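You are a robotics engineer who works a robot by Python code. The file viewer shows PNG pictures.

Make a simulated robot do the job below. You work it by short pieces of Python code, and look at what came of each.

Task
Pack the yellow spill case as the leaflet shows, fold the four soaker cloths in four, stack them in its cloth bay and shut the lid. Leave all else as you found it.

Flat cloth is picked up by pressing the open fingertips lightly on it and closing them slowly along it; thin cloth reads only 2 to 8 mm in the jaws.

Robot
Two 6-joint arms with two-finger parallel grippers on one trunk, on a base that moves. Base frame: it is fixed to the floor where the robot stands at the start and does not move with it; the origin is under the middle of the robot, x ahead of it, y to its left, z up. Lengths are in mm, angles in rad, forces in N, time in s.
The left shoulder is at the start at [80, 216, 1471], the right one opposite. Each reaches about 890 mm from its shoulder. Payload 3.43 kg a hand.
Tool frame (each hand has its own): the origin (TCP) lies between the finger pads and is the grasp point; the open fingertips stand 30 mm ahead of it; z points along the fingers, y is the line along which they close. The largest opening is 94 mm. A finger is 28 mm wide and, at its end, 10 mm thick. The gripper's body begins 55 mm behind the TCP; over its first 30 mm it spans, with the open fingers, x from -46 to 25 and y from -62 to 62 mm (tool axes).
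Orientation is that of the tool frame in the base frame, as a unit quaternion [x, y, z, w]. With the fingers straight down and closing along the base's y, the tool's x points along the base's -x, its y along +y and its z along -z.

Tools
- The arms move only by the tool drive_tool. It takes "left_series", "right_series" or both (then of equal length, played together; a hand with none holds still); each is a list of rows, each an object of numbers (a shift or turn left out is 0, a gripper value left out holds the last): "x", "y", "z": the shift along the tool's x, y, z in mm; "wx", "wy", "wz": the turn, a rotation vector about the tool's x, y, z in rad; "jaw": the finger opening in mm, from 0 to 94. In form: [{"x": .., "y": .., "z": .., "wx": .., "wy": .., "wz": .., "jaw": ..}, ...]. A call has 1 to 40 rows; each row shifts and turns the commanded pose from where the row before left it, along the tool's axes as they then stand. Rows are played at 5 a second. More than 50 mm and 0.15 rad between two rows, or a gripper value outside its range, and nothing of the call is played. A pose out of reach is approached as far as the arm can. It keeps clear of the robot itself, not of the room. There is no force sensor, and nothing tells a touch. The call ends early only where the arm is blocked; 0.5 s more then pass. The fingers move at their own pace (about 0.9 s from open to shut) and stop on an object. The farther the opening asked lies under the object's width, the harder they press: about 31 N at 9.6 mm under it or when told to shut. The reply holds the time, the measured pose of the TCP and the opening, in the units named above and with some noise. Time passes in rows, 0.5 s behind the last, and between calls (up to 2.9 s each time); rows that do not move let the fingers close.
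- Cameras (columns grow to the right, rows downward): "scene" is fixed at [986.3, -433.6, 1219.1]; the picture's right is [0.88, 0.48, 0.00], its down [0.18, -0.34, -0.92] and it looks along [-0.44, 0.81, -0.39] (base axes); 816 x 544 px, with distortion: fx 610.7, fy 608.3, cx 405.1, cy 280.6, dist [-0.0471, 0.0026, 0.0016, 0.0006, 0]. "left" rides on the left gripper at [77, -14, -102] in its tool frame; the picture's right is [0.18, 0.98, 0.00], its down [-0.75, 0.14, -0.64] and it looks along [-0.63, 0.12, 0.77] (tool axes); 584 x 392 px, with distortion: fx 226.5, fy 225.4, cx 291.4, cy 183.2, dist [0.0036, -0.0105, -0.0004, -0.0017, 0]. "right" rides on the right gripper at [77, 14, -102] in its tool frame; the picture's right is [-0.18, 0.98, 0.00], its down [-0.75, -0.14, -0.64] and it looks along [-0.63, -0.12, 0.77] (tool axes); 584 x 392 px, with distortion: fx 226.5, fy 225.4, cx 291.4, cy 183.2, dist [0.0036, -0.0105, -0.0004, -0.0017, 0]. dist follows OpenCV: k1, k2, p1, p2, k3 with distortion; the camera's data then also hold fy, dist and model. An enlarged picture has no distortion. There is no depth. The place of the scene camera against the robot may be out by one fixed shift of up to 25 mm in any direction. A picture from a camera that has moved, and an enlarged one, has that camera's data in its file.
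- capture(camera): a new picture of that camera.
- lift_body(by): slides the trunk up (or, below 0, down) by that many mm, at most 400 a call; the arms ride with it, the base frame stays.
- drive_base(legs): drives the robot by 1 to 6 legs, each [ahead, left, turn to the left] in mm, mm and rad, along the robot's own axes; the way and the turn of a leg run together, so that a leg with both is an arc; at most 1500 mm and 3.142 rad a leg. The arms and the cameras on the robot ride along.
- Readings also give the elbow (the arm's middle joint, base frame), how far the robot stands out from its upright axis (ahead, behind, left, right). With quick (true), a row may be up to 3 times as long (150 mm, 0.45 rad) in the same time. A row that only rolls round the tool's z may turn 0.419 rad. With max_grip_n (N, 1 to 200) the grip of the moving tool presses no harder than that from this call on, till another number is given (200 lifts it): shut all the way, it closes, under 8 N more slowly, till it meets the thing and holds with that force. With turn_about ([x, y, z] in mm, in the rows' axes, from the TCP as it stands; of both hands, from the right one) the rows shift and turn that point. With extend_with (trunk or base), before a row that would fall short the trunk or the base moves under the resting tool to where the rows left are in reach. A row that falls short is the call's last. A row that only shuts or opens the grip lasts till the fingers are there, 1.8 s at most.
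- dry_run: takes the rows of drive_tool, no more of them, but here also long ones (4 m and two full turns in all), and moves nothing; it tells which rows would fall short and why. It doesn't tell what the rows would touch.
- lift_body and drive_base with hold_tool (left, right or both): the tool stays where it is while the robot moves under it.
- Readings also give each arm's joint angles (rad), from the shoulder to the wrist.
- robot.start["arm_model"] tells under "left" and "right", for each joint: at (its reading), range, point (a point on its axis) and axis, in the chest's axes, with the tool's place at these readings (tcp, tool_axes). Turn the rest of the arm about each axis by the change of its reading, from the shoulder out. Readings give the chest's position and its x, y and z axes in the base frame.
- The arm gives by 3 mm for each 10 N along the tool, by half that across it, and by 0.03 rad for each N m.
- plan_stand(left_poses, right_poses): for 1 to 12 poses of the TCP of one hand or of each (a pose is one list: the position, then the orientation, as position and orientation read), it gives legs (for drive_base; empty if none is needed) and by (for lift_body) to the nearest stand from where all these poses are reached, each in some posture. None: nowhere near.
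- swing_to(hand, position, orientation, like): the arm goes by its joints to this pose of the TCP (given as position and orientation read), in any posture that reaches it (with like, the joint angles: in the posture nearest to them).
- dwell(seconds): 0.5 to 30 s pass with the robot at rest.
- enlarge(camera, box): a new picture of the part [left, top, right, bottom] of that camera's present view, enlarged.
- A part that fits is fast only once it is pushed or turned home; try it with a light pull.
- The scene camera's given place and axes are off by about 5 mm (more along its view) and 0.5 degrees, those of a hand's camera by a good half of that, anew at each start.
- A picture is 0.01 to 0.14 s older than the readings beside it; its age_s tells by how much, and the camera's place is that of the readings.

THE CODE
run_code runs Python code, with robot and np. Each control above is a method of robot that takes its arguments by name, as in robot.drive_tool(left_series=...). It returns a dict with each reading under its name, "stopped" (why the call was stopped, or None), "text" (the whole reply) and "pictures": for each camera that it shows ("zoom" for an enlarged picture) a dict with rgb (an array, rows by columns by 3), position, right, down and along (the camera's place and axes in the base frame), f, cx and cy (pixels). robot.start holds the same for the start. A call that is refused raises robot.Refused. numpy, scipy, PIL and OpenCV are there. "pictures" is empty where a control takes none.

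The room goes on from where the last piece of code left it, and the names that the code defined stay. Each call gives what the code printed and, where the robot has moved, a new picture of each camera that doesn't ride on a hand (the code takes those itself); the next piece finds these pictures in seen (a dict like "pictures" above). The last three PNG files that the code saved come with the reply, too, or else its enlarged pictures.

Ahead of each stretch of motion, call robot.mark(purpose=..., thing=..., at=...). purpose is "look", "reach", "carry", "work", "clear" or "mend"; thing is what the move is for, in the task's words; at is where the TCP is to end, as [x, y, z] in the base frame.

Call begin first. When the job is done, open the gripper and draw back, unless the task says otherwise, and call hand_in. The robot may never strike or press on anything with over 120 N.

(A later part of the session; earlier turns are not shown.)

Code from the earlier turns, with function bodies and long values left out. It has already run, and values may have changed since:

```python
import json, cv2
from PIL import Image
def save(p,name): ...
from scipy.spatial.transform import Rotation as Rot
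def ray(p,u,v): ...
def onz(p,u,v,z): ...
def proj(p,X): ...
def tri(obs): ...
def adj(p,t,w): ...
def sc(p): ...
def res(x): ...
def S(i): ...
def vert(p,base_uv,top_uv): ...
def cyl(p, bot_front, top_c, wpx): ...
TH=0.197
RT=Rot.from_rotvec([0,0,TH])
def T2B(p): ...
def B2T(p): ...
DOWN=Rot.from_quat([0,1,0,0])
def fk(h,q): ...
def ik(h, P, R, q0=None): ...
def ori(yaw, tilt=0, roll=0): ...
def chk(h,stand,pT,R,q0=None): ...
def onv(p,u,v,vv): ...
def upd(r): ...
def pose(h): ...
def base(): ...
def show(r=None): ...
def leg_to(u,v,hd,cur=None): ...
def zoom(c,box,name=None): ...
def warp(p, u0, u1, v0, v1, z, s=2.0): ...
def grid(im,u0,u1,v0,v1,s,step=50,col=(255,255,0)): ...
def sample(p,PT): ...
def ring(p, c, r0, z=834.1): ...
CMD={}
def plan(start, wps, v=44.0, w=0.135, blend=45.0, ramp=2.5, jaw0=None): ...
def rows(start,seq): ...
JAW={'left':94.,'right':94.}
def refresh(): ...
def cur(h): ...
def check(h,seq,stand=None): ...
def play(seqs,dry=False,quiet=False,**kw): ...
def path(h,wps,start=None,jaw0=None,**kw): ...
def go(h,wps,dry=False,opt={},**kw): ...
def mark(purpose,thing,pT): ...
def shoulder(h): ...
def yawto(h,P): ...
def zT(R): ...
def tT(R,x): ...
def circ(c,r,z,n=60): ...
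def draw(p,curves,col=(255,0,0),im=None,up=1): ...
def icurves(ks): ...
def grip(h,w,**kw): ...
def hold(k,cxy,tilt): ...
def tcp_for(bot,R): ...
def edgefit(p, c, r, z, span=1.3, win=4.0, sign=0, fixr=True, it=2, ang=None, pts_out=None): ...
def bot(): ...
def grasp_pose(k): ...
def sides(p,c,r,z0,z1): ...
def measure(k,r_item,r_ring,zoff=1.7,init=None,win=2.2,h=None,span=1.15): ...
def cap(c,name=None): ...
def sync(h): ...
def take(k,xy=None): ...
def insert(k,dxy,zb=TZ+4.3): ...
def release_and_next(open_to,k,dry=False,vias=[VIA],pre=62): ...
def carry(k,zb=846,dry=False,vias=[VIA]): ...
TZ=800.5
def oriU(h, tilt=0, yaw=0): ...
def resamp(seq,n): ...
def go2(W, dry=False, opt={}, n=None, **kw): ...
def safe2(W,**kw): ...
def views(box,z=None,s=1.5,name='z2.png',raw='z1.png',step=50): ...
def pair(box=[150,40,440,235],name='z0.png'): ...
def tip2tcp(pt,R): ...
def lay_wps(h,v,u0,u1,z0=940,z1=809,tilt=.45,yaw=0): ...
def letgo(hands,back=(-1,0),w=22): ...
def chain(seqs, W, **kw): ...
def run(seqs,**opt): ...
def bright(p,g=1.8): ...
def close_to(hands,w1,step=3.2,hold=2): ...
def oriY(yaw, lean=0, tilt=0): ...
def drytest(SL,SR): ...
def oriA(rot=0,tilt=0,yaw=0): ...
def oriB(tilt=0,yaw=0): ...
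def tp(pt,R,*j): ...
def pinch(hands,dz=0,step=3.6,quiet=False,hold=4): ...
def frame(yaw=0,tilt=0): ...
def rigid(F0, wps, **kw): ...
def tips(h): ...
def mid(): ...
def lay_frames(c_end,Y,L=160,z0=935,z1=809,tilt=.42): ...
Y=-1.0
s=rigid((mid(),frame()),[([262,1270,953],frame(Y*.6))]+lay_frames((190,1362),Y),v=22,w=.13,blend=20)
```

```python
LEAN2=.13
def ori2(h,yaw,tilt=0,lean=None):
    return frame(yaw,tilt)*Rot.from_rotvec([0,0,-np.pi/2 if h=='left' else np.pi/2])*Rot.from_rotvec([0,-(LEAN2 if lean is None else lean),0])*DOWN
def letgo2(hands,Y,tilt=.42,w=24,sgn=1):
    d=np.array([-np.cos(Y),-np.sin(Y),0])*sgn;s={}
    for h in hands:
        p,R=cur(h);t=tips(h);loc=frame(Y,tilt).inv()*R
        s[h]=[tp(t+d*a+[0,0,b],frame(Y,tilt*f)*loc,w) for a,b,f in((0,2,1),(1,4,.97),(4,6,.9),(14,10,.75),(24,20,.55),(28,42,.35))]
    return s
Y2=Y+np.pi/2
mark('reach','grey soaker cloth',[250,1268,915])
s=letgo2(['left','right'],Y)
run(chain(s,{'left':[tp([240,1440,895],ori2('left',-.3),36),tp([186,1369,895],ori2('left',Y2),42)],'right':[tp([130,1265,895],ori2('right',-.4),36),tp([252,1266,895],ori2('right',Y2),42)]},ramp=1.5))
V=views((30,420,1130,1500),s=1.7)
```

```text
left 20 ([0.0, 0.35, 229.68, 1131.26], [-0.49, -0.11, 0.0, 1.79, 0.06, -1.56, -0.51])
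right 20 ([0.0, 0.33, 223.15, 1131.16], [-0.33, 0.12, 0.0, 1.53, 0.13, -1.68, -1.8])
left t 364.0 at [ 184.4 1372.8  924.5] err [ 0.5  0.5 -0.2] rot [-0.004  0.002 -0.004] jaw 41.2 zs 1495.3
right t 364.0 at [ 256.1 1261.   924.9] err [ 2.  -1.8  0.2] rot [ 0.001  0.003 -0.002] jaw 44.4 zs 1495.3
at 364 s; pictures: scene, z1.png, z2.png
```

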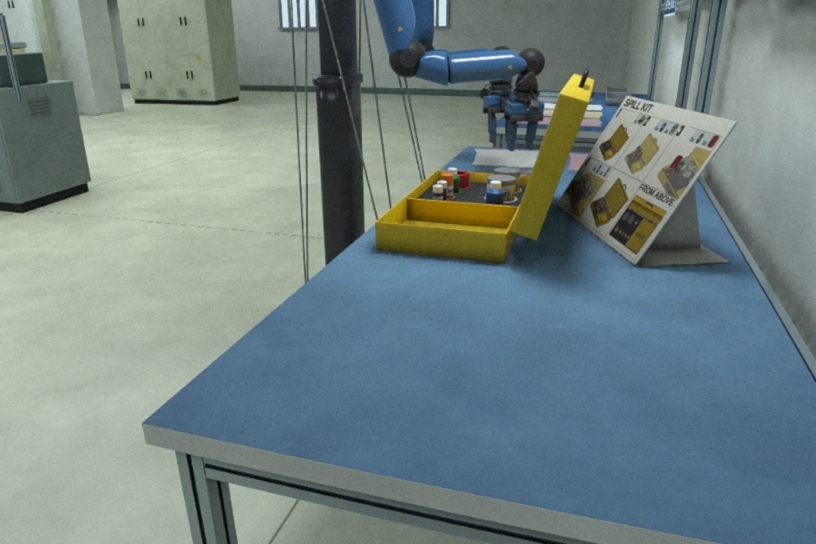

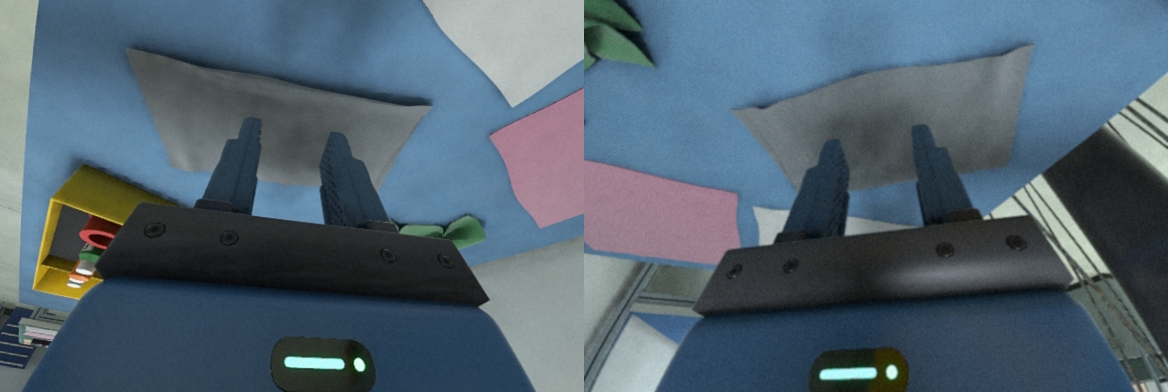

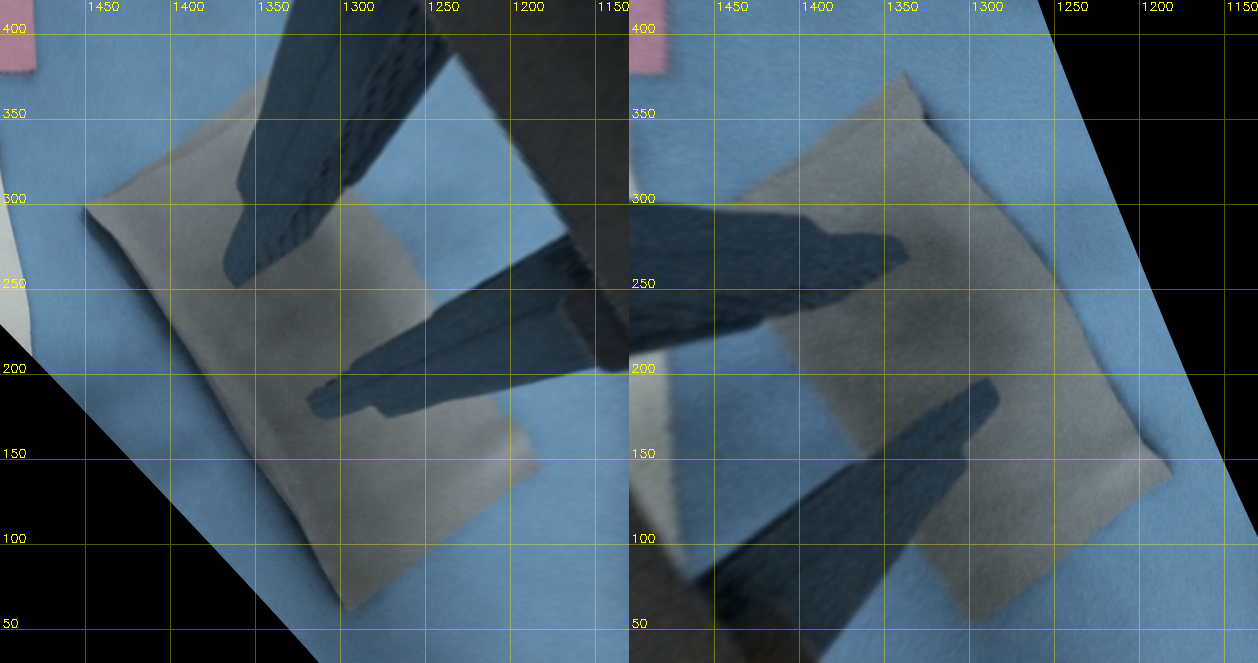

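```python
def F2T(c,yaw,x,y): return np.array([c[0]+x*np.cos(yaw)-y*np.sin(yaw),c[1]+x*np.sin(yaw)+y*np.cos(yaw)])
def warpF(p,c,yaw,hx,hy,z,s):
    W=int(2*hy*s);H=int(2*hx*s)
    yy,xx=np.meshgrid(hy-np.arange(W)/s,hx-np.arange(H)/s);uv=F2T(c,yaw,xx.ravel(),yy.ravel())
    P=T2B(np.c_[uv[0],uv[1],np.full(xx.size,z)])
    k=(P-np.array(p['position']))@np.array([p['right'],p['down'],p['along']]).T
    x=k[:,0]/k[:,2];y=k[:,1]/k[:,2];d=p.get('dist');bad=(k[:,2]<=1)|(x*x+y*y>3.2)
    if d is not None:
        r2=x*x+y*y;q=1+d[0]*r2+d[1]*r2*r2
        x,y=x*q+2*d[2]*x*y+d[3]*(r2+2*x*x),y*q+d[2]*(r2+2*y*y)+2*d[3]*x*y
    mx=x*p['f']+p['cx'];my=y*p.get('fy',p['f'])+p['cy'];mx[bad]=-9
    im=cv2.remap(p['rgb'],mx.reshape(H,W).astype(np.float32),my.reshape(H,W).astype(np.float32),cv2.INTER_LINEAR)
    return im
def viewsF(c,yaw,hx,hy,z=None,s=2.5,g=1.3,name='z2.png',hands=('left','right'),step=20):
    ims=[]
    for h in hands:
        p=cap(h);im=np.clip(warpF(p,c,yaw,hx,hy,TZ+3 if z is None else z,s)*float(g),0,255).astype(np.uint8)
        ims.append(grid(im,-hx,hx,-hy,hy,s,step))
    Image.fromarray(np.hstack(ims)).save(name)
C2=np.array([220.,1316.]);viewsF(C2,Y2,170,110)
```

```text
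at 364 s; pictures: z2.png
```

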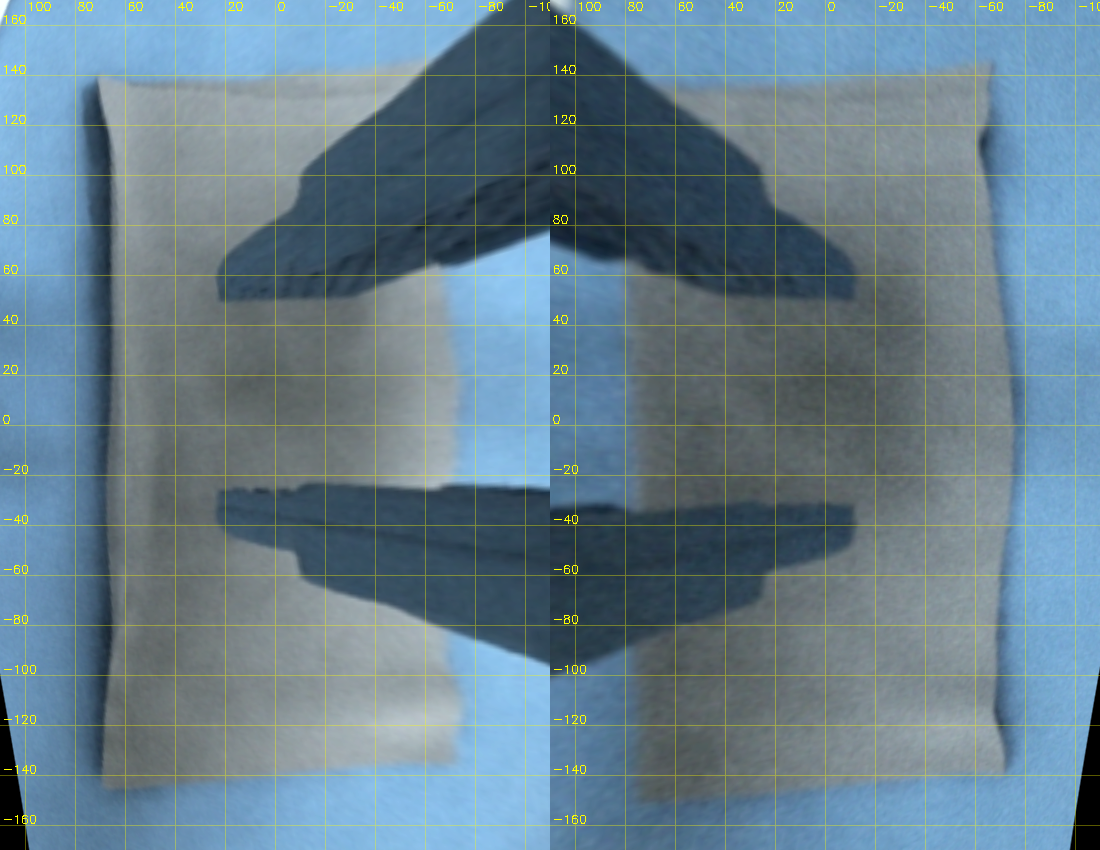

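```python
def pinch(hands,step=3.6,hold=3,amp=.6):
    seqs={}
    for h in hands:
        p,R=cur(h);w=JAW[h];x=tT(R,[1,0,0]);x[2]=0
        n=int(np.ceil(w/step));ws=list(np.linspace(w,0,n+1))[1:]+[0]*hold
        if len(ws)%2: ws+=[0]
        seqs[h]=[(p+x*amp*((i+1)%2),R,a) for i,a in enumerate(ws)]
    return play(seqs)
for h in('left','right'): sync(h)
PL=F2T(C2,Y2,-2.5,50);PR=F2T(C2,Y2,1.5,-55)
RL=ori2('left',Y2,lean=0);RR=ori2('right',Y2,lean=0)
mark('reach','grey soaker cloth',np.r_[PR,831])
safe2({'left':[(np.r_[PL,858],RL,44),(np.r_[PL,830.5],RL,44)],'right':[(np.r_[PR,858],RR,44),(np.r_[PR,830.5],RR,44)]},v=26,blend=8)
mark('work','grey soaker cloth',np.r_[PR,831])
pinch(['left','right'])
Image.fromarray(np.hstack([bright(zoom(h,[215,50,365,175]),1.9) for h in('left','right')])).save('z0.png')
```

```text
left 7 ([0.0, 0.45, 225.21, 1131.25], [-0.56, 0.03, 0.0, 1.34, 0.0, -1.37, -0.44])
right 7 ([0.0, 0.34, 240.53, 1140.08], [-0.41, 0.16, 0.0, 1.19, 0.0, -1.34, -1.73])
left t 365.9 at [ 190.5 1356.5  832.3] err [-0.4 -0.3  1.8] rot [ 0.002 -0.004  0.004] jaw 43.6 zs 1495.4
right t 365.9 at [ 250.6 1270.7  832.4] err [-0.4  0.2  1.9] rot [-0.003 -0.005 -0.003] jaw 43.2 zs 1495.4
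left t 378.2 at [ 191.  1356.4  832.6] err [ 0.1 -0.4  2.1] rot [ 0.003 -0.007 -0.003] jaw 3.2 zs 1495.3
right t 378.2 at [ 250.9 1270.7  832.4] err [-0.1  0.1  1.9] rot [ 0.003 -0.007 -0.003] jaw 2.4 zs 1495.3
at 378 s; pictures: scene, z0.png
```

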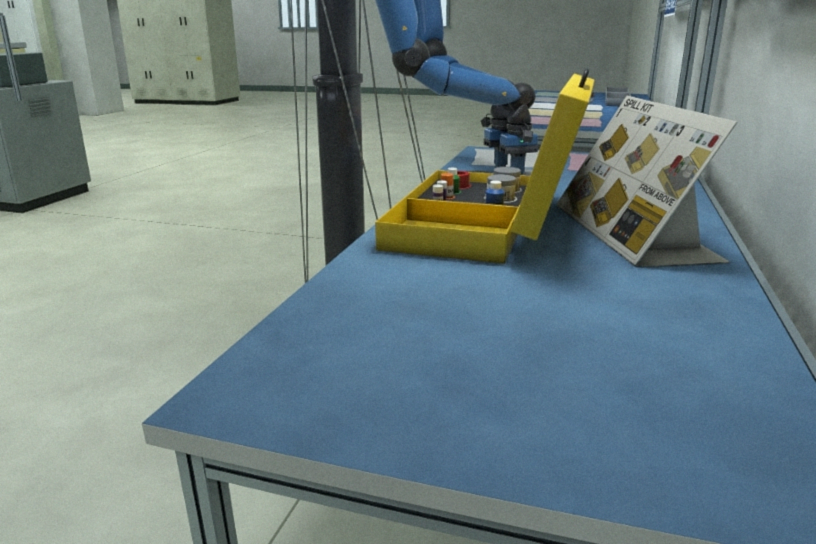

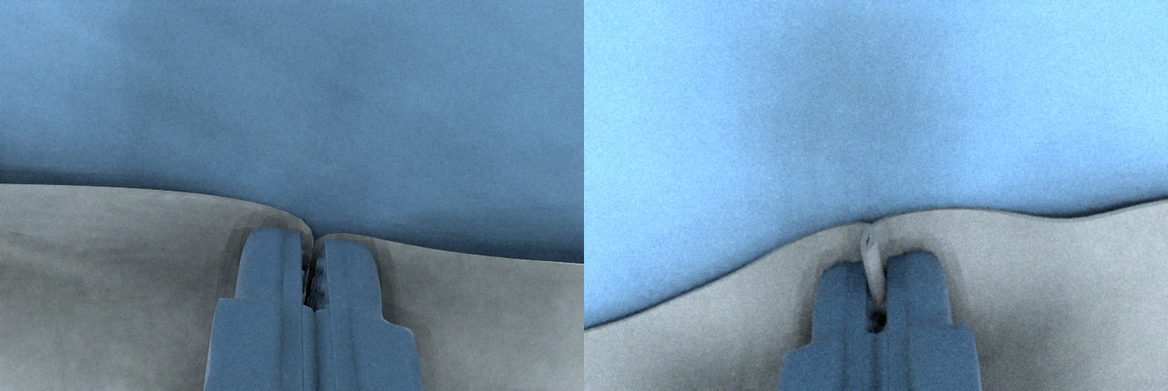

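```python
safe2({'left':[(np.r_[PL,886],RL)],'right':[(np.r_[PR,886],RR)]},v=16)
pair([100,0,484,258])
viewsF(C2,Y2,170,110)
```

```text
left 6 ([0.0, 0.45, 225.27, 1133.16], [-0.55, 0.0, 0.0, 1.55, 0.0, -1.55, -0.45])
right 6 ([0.0, 0.47, 238.54, 1139.73], [-0.41, 0.12, 0.0, 1.42, 0.0, -1.53, -1.73])
left t 379.9 at [ 190.6 1356.6  886.4] err [-0.3 -0.1  0.4] rot [ 0.005 -0.006 -0.003] jaw 3.2 zs 1495.3
right t 379.9 at [ 249.9 1270.1  885.9] err [-1.  -0.4 -0.1] rot [ 0.002 -0.004 -0.003] jaw 2.4 zs 1495.3
at 380 s; pictures: scene, z0.png, z2.png
```

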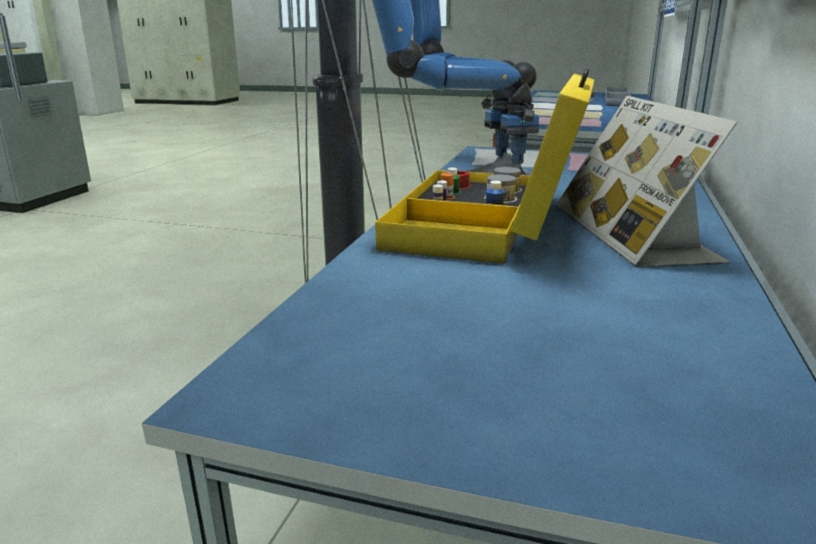

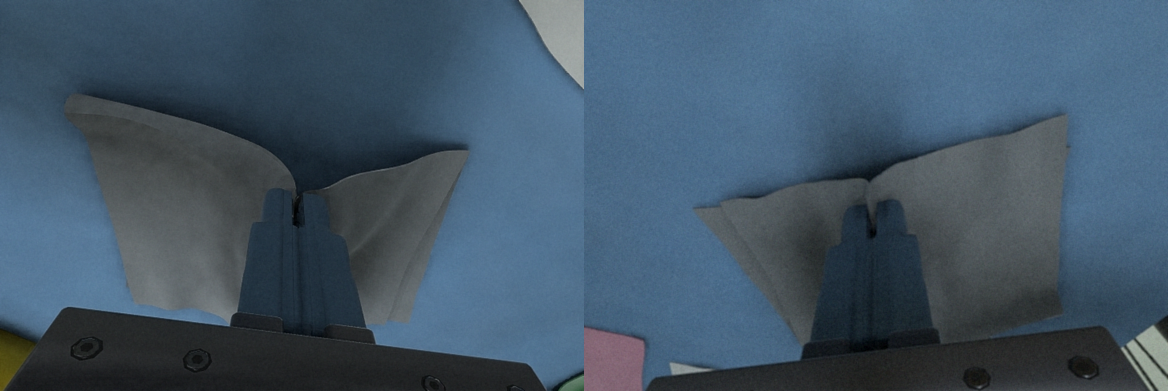

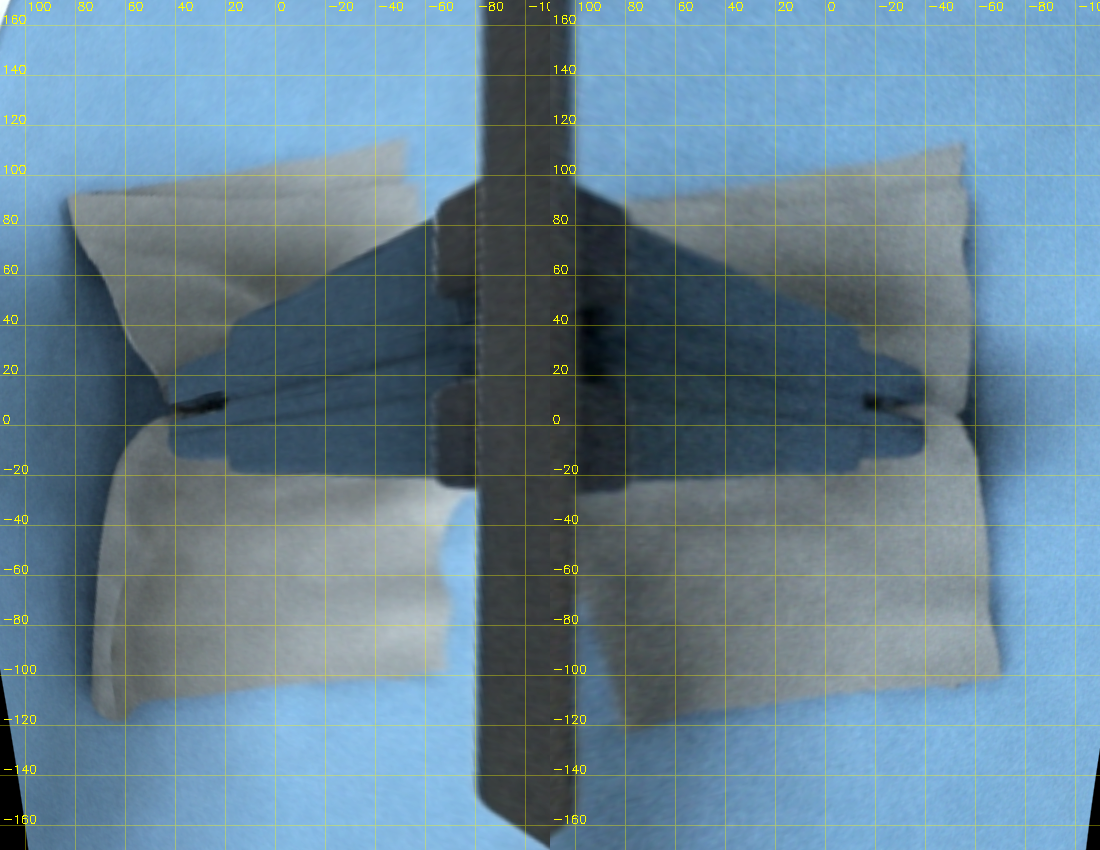

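```python
safe2({'left':[(np.r_[PL,916],RL)],'right':[(np.r_[PR,916],RR)]},v=16)
pair([100,0,484,258])
viewsF(C2,Y2,170,110)
```

```text
left 5 ([0.0, 0.36, 225.43, 1132.84], [-0.56, -0.01, 0.0, 1.66, 0.0, -1.65, -0.45])
right 5 ([0.0, 0.38, 237.43, 1138.88], [-0.41, 0.1, 0.0, 1.53, 0.0, -1.63, -1.73])
left t 381.4 at [ 189.8 1356.8  916.1] err [-1.   0.1  0.1] rot [ 0.007 -0.005 -0.003] jaw 3.2 zs 1495.3
right t 381.4 at [ 250.4 1270.3  916.1] err [-0.6 -0.3  0.1] rot [ 0.002 -0.004 -0.003] jaw 2.4 zs 1495.3
at 381 s; pictures: scene, z0.png, z2.png
```

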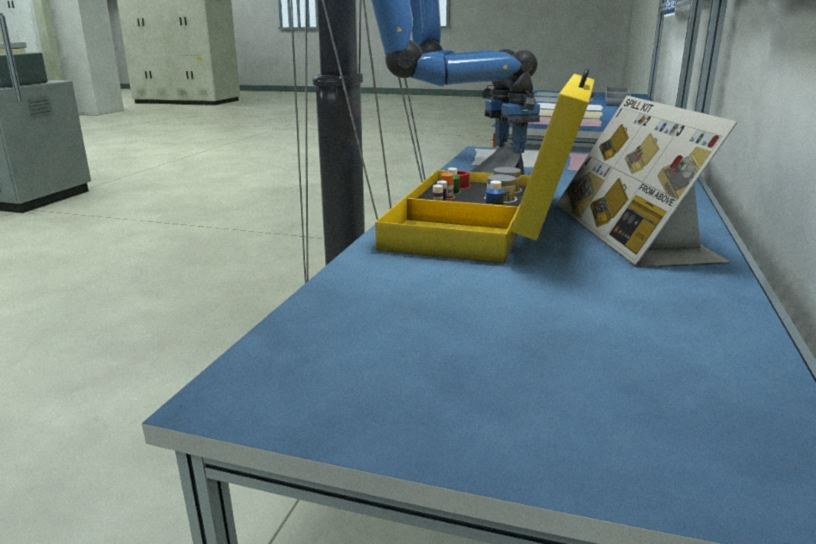

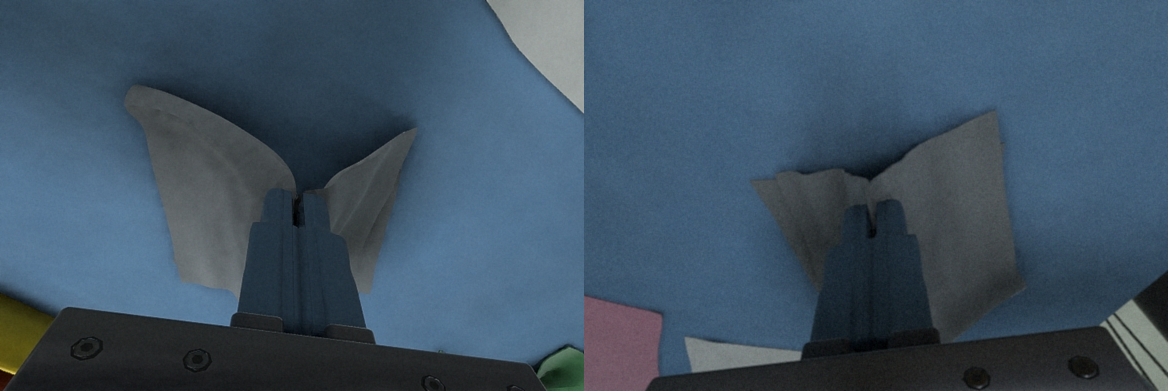

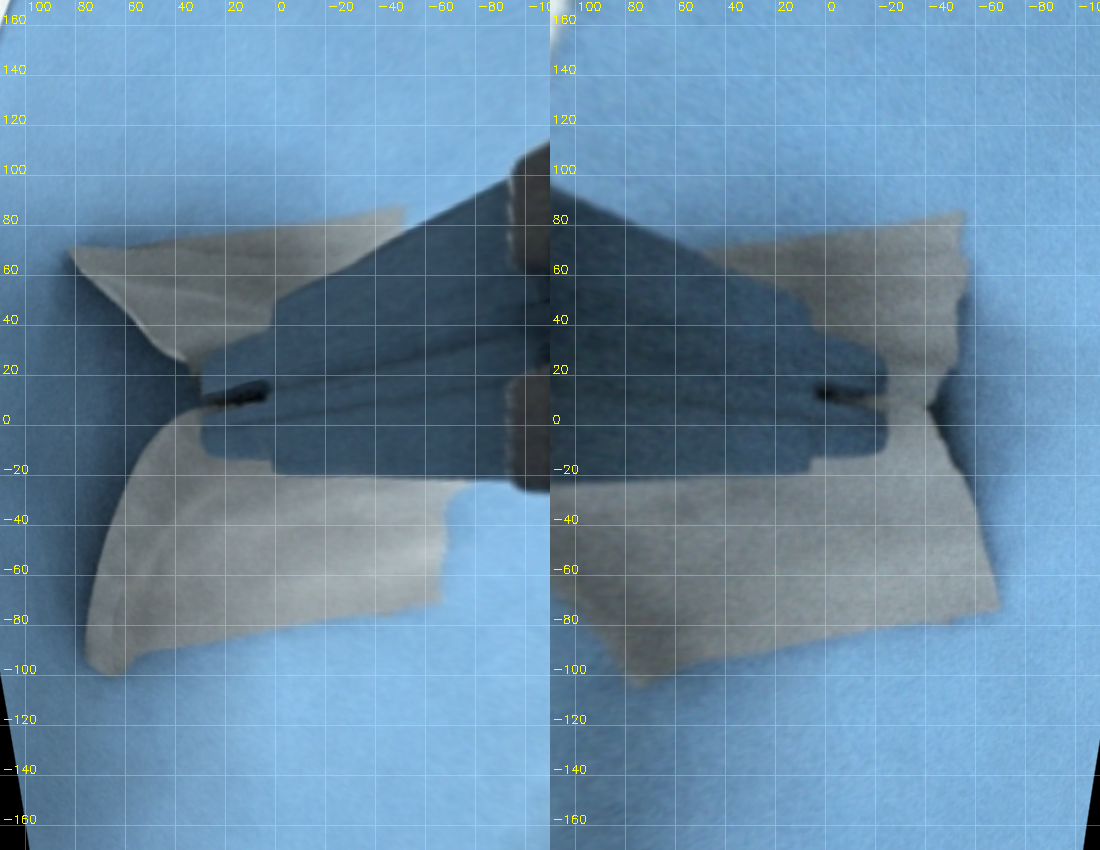

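```python
s=rigid((mid(),frame(Y2)),[([205,1316,945],frame(Y2*.85)),([125,1329,955],frame(0))],v=26,w=.12,blend=40)
mark('carry','grey soaker cloth',s['right'][-1][0])
run(s)
pair([160,20,424,198])
save(zoom('scene',[420,90,530,190]),'z1.png')
```

```text
left 9 ([0.0, 0.14, 225.57, 1131.27], [-0.61, -0.19, 0.0, 2.06, 0.0, -1.87, -0.96])
right 9 ([0.0, 0.14, 228.11, 1131.25], [-0.61, -0.17, 0.0, 2.04, 0.0, -1.87, -0.96])
left t 383.6 at [ 122.3 1381.1  984.7] err [-0.7 -0.4 -0.3] rot [ 0.004 -0.005  0.003] jaw 3.2 zs 1495.3
right t 383.6 at [ 126.5 1276.5  984.2] err [-0.5  0.  -0.8] rot [-0.003  0.     0.003] jaw 2.4 zs 1495.3
at 385 s; pictures: scene, z0.png, z1.png
```

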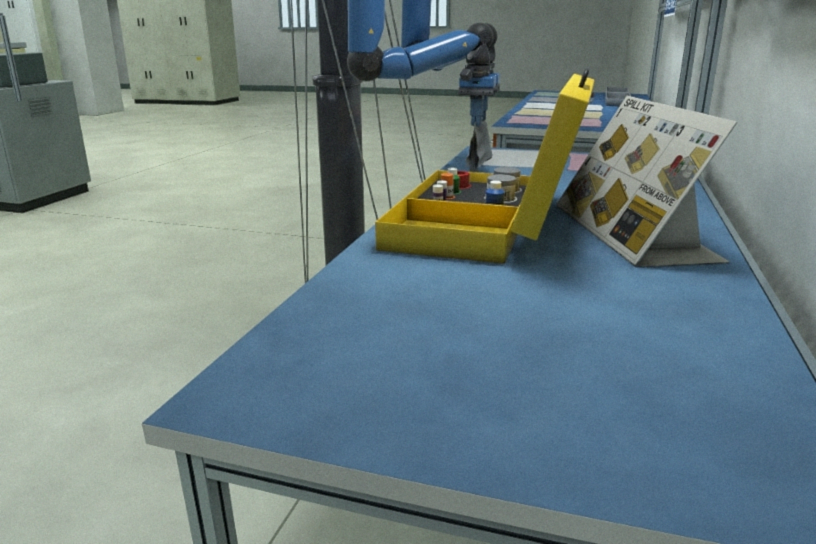

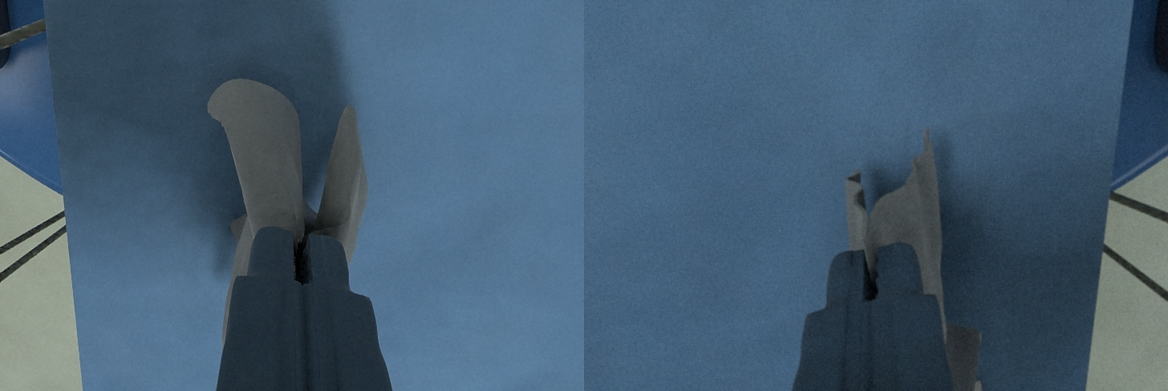

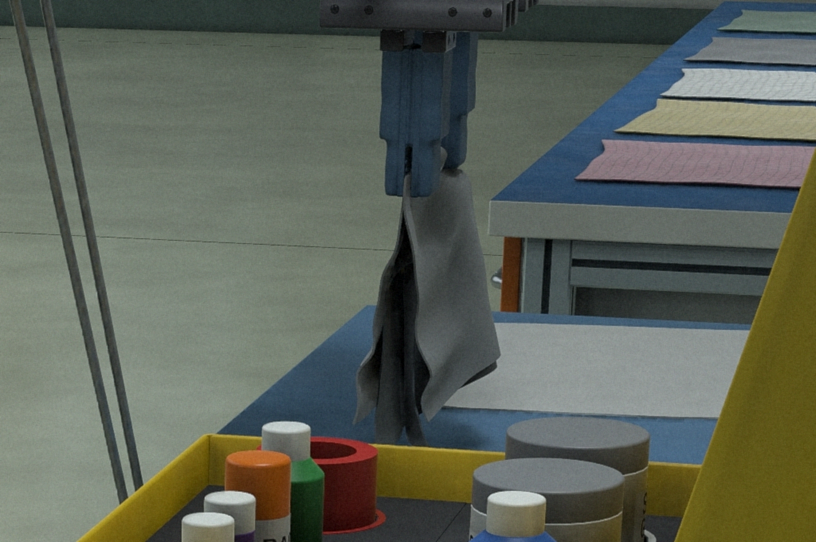

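```python
s=rigid((mid(),frame()),[([116,1329,972],frame(0,.05))],v=15);run(s)
def drive(legs,**kw):
    r=upd(robot.drive_base(legs=legs,**kw));CMD.clear();show(r);return r
b=base();mark('carry','grey soaker cloth',[15,665,1000])
drive([[-290-b[0],-115,0],[0,717-(b[1]-115),0]])
pair([100,0,484,258])
save(zoom('scene',[330,90,540,270]),'z1.png')
```

```text
left 4 ([0.0, 0.13, 240.6, 1132.78], [-0.65, -0.23, 0.0, 2.14, -0.03, -1.88, -0.93])
right 4 ([0.0, 0.13, 238.85, 1132.26], [-0.65, -0.21, 0.0, 2.13, -0.03, -1.88, -0.93])
left t 385.9 at [ 111.5 1380.6 1002. ] err [-1.  -0.9  0.1] rot [ 0.008 -0.001  0.   ] jaw 3.2 zs 1495.3
right t 385.9 at [ 115.8 1276.2 1001.7] err [-0.7 -0.3 -0.4] rot [-0.002  0.002 -0.   ] jaw 2.4 zs 1495.3
t 390.9 stopped None
left [  13.5  779.5 1002. ] z [ 0.052  0.007 -0.999] y [0.999 0.013 0.052] jaw 3.2 q [-0.663, -0.223, 0.0, 2.142, -0.04, -1.881, -0.92]
right [  18.9  675.6 1001.6] z [ 0.049 -0.003 -0.999] y [-0.999 -0.013 -0.049] jaw 2.4 q [-0.654, -0.213, 0.0, 2.129, -0.033, -1.88, -0.927]
base [-286.851  723.437    0.012 1495.3  ]
at 391 s; pictures: scene, z0.png, z1.png
```

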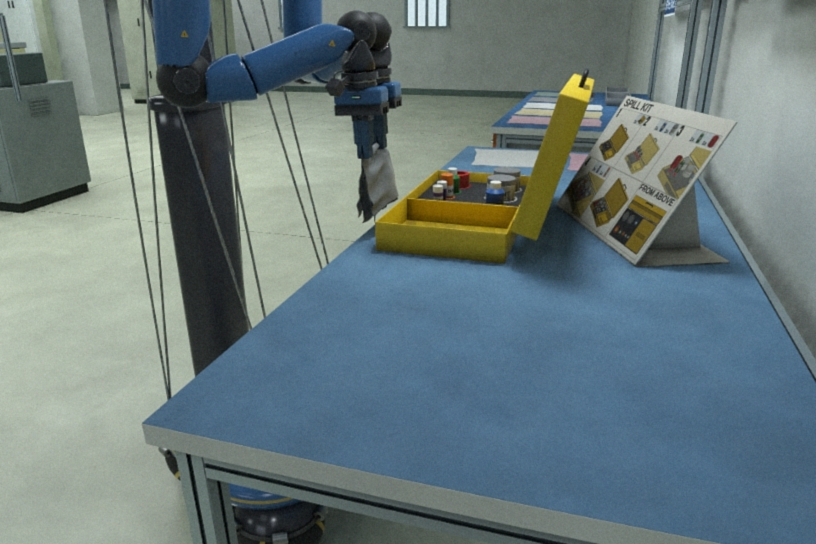

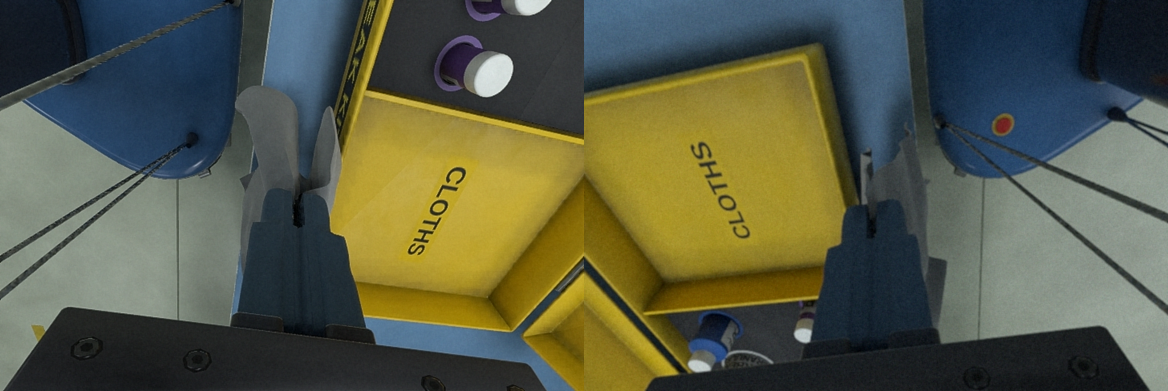

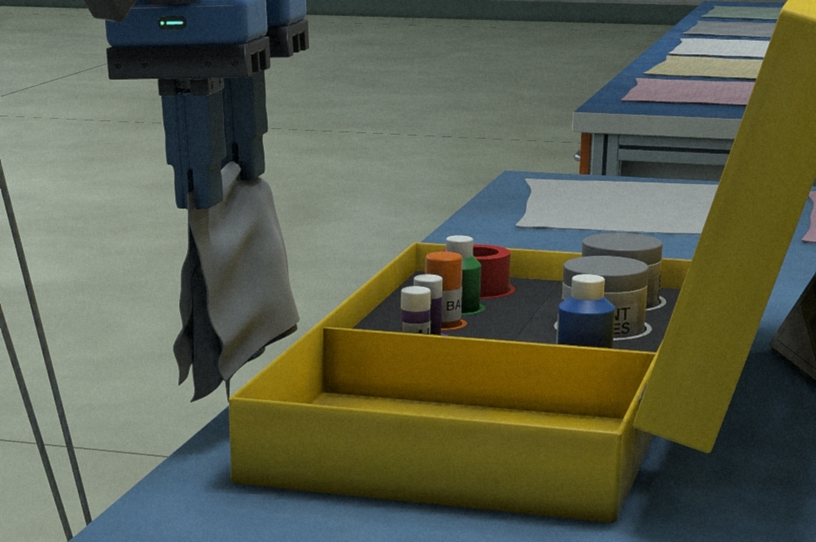

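```python
V=views((30,360,590,860),z=858.5,s=2.2,raw=None,step=20)
```

```text
at 391 s; pictures: z2.png
```

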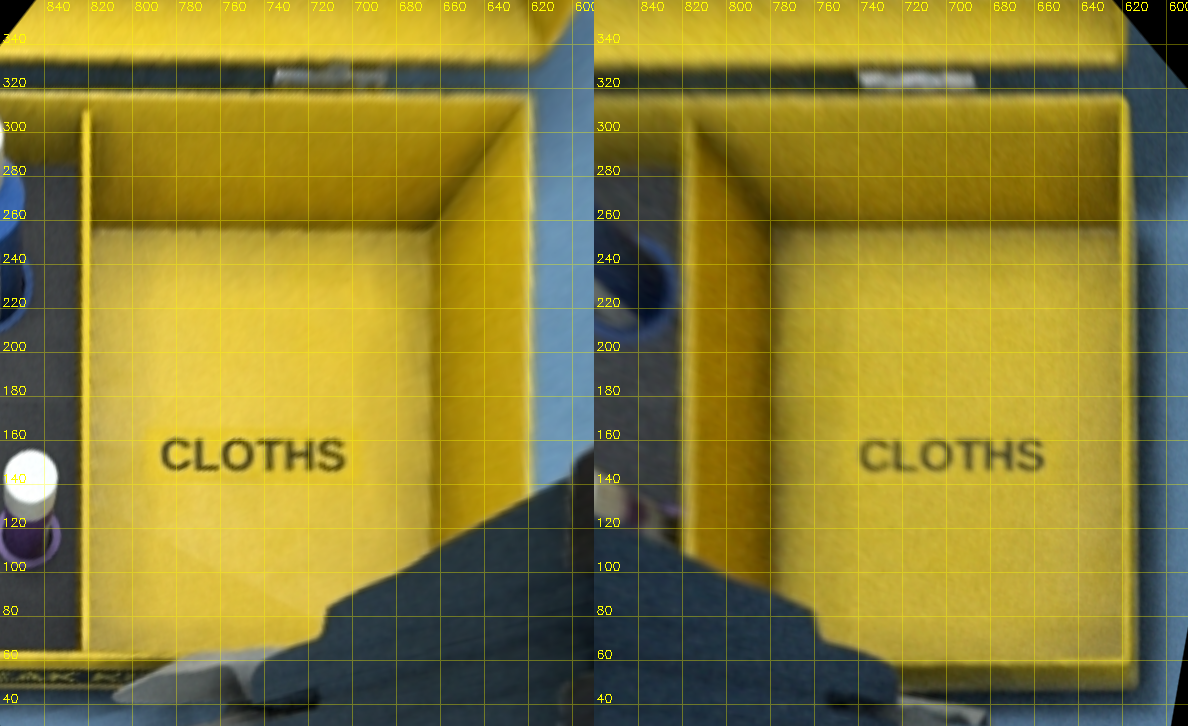

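```python
def bay_lay(zs,uend=238,v=718,yaw0=None,tilt0=.05):
    y0=base()[2] if yaw0 is None else yaw0
    return rigid((mid(),frame(y0,tilt0)),[([55,v,942],frame(0,.05)),([uend-48,v,zs+102],frame(0,.03)),([uend-6,v,zs+14],frame(0,.03)),([uend,v,zs+8],frame(0,.03))],v=17,blend=20)
s=bay_lay(805.5);mark('carry','grey soaker cloth',s['right'][-1][0]);run(s)
pair([100,0,484,258])
save(zoom('scene',[365,130,545,270]),'z1.png')
```

```text
left 20 ([0.0, 0.13, 226.7, 1131.25], [-0.38, 0.41, 0.0, 0.86, -0.02, -1.24, -1.19])
right 20 ([0.0, 0.13, 228.44, 1131.2], [-0.33, 0.39, 0.0, 0.89, -0.01, -1.26, -1.22])
left t 395.3 at [235.  769.4 844.6] err [ 0.  -0.6  0.9] rot [ 0.003 -0.005  0.002] jaw 3.2 zs 1495.3
right t 395.3 at [238.9 664.5 843.4] err [-0.3 -1.5  0.2] rot [ 0.003 -0.002  0.002] jaw 2.4 zs 1495.3
at 395 s; pictures: scene, z0.png, z1.png
```

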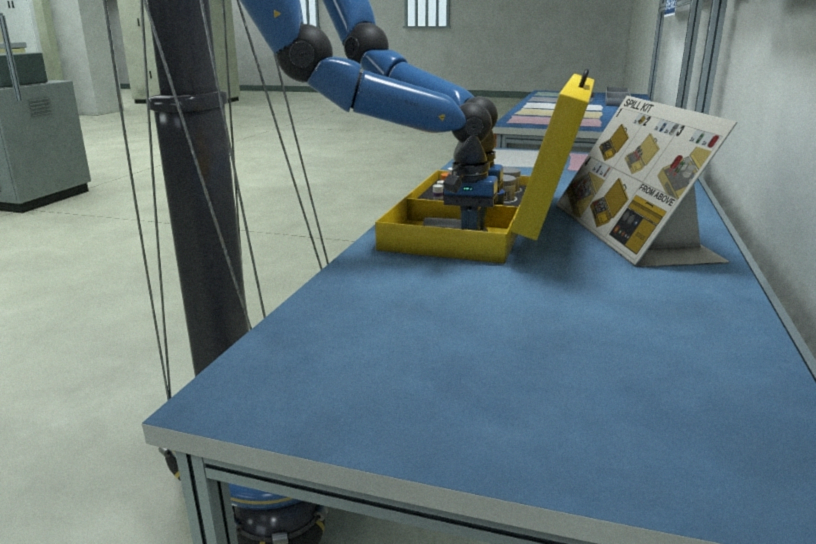

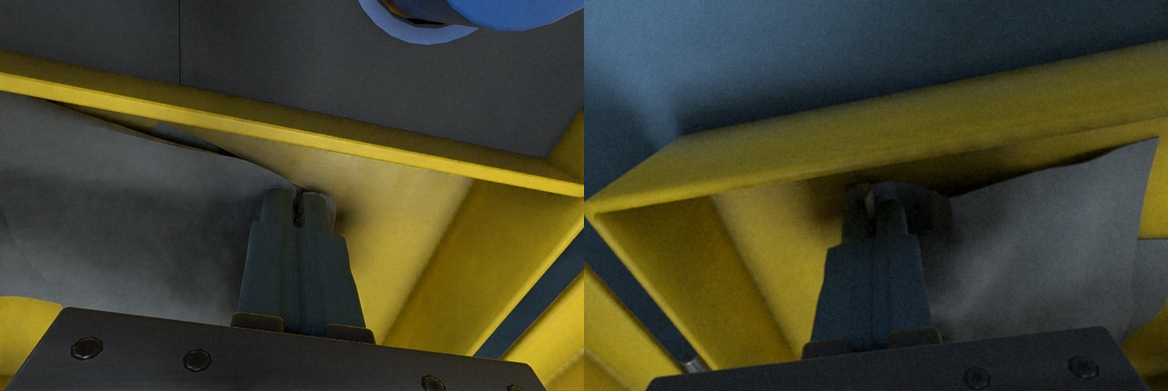

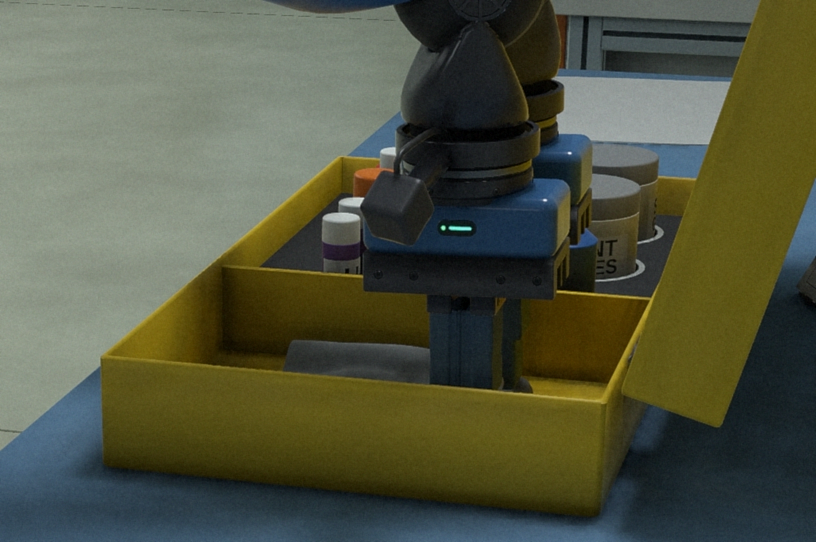

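```python
def bay_letgo(w=24):
    s={}
    for h in('left','right'):
        p,R=cur(h);s[h]=[(p+[a,0,b],R,w) for a,b in((0,1.5),(2,3),(6,4),(16,6),(26,13),(29,34))]
    return s
s=bay_letgo();mark('clear','grey soaker cloth',[190,650,950])
run(chain(s,{'left':[([255,772,915],oriU('left'),30),([185,790,955],oriU('left'),42)],'right':[([255,664,915],oriU('right'),30),([185,645,955],oriU('right'),42)]},ramp=1.5))
V=views((40,340,600,840),z=815,s=2.2,step=20)
save(zoom('scene',[365,170,525,270]),'z0.png')
```

```text
left 11 ([0.0, 0.28, 250.04, 1145.95], [-0.37, 0.18, 0.0, 1.55, 0.0, -1.73, -1.21])
right 11 ([0.0, 0.27, 250.76, 1143.55], [-0.33, 0.16, 0.0, 1.58, 0.0, -1.74, -1.23])
left t 398.7 at [185.4 789.  954.7] err [ 0.4 -1.  -0.3] rot [-0.003  0.003  0.003] jaw 42.4 zs 1495.3
right t 398.7 at [185.  643.6 955.5] err [-0.  -1.4  0.5] rot [-0.003  0.003  0.003] jaw 42.4 zs 1495.3
at 399 s; pictures: scene, z1.png, z2.png, z0.png
```

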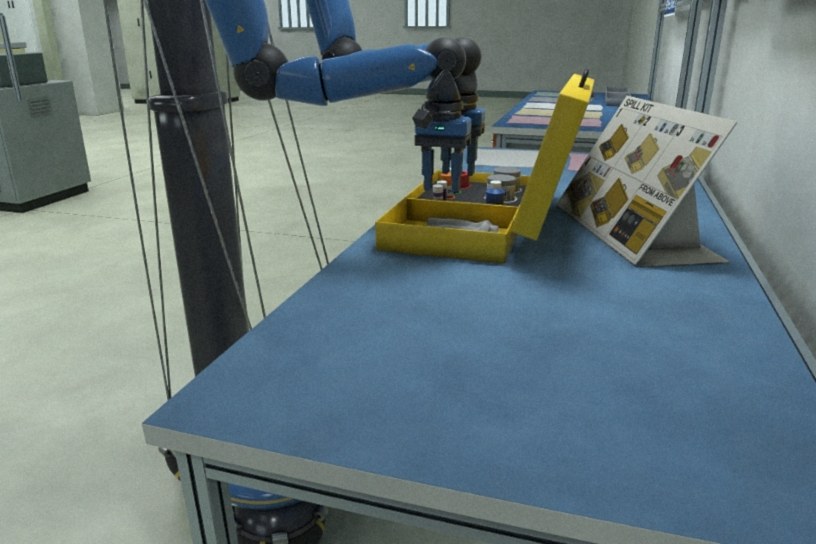

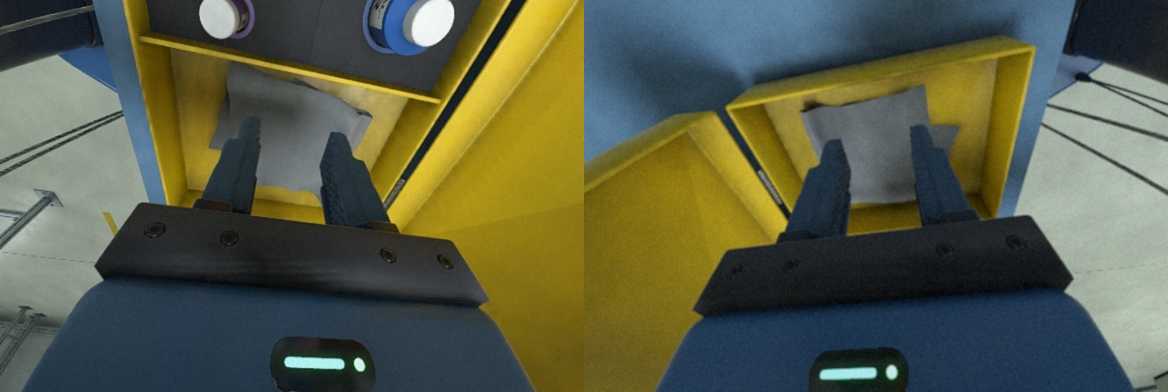

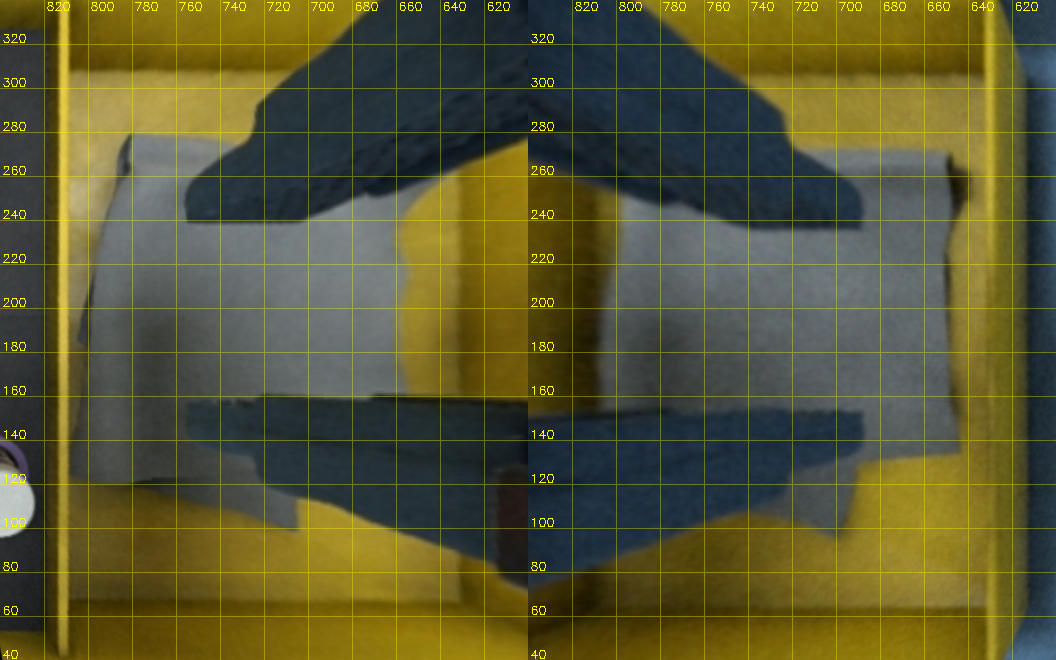

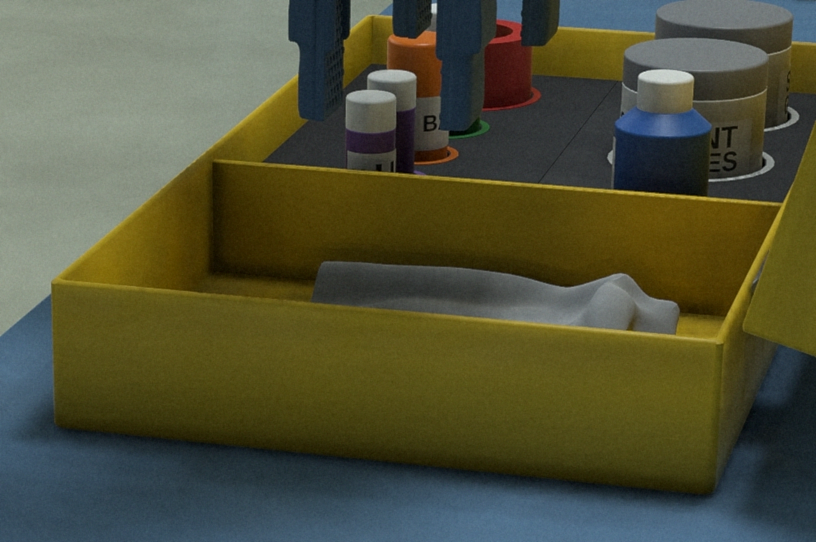

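```python
Image.fromarray(bright(zoom('right',[195,65,395,215]),1.8)).save('z0.png')
Image.fromarray(bright(zoom('left',[190,50,390,200]),1.5)).save('z1.png')
```

```text
at 399 s; pictures: z0.png, z1.png
```

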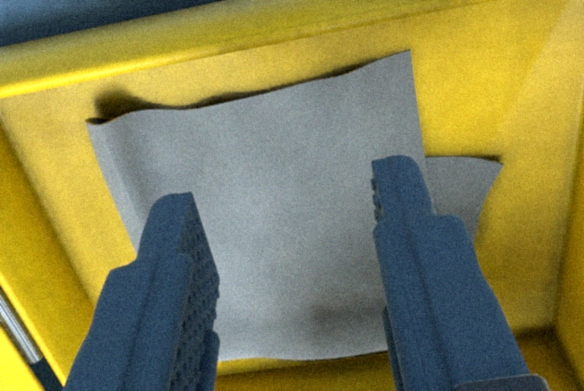

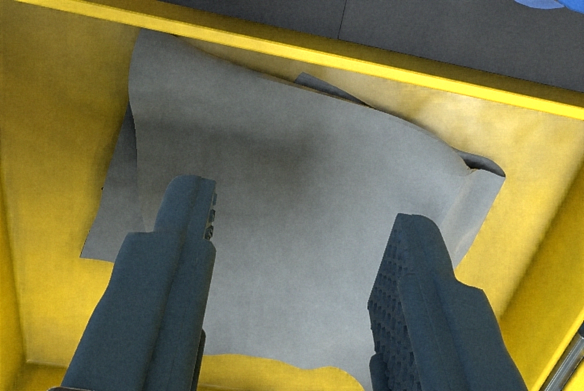

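```python
def pinch(hands,steps=(.68,.36,0)):
    seqs={}
    for h in hands:
        p,R=cur(h);w=JAW[h];x=tT(R,[1,0,0]);x[2]=0
        n=max(4,int(np.ceil(w/4.5)));n+=n%2;ws=list(np.linspace(w,0,n+1))[1:]
        seqs[h]=[(p+x*1.1*((i+1)%2),R,a) for i,a in enumerate(ws)]+[(p,R,0)]
    return play(seqs)
for h in('left','right'): sync(h)
mark('mend','grey soaker cloth',[157,663,836])
safe2({'right':[([157,663,875],oriU('right'),34),([157,663,835.5],oriU('right'),34)],'left':[([135,790,950],oriU('left'),32)]},v=26,blend=10)
pinch(['right'])
go('right',[([165,660,880],oriU('right')),([190,605,940],oriU('right'))],v=22,blend=30)
V=views((40,340,600,840),z=810,s=2.2,step=20)
```

```text
right 8 ([0.0, 0.28, 240.46, 1140.01], [-0.4, 0.15, 0.0, 1.21, 0.0, -1.36, -1.16])
left 8 ([0.0, 0.26, 232.99, 1135.52], [-0.42, 0.05, 0.0, 1.7, 0.0, -1.75, -1.16])
right t 401.2 at [157.8 663.4 836.7] err [0.8 0.4 1.2] rot [ 0.007 -0.005 -0.004] jaw 24.8 zs 1495.3
left t 401.2 at [134.4 790.  950.2] err [-0.6 -0.   0.2] rot [ 0.003  0.003 -0.002] jaw 33.2 zs 1495.3
right t 403.2 at [158.2 663.2 836.7] err [1.2 0.2 1.2] rot [ 0.007 -0.005 -0.004] jaw 2.8 zs 1495.3
right t 405.3 at [190.3 604.7 939.2] err [ 0.3 -0.3 -0.8] rot [ 0.008 -0.004 -0.004] jaw 2.8 zs 1495.3
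at 406 s; pictures: scene, z1.png, z2.png
```

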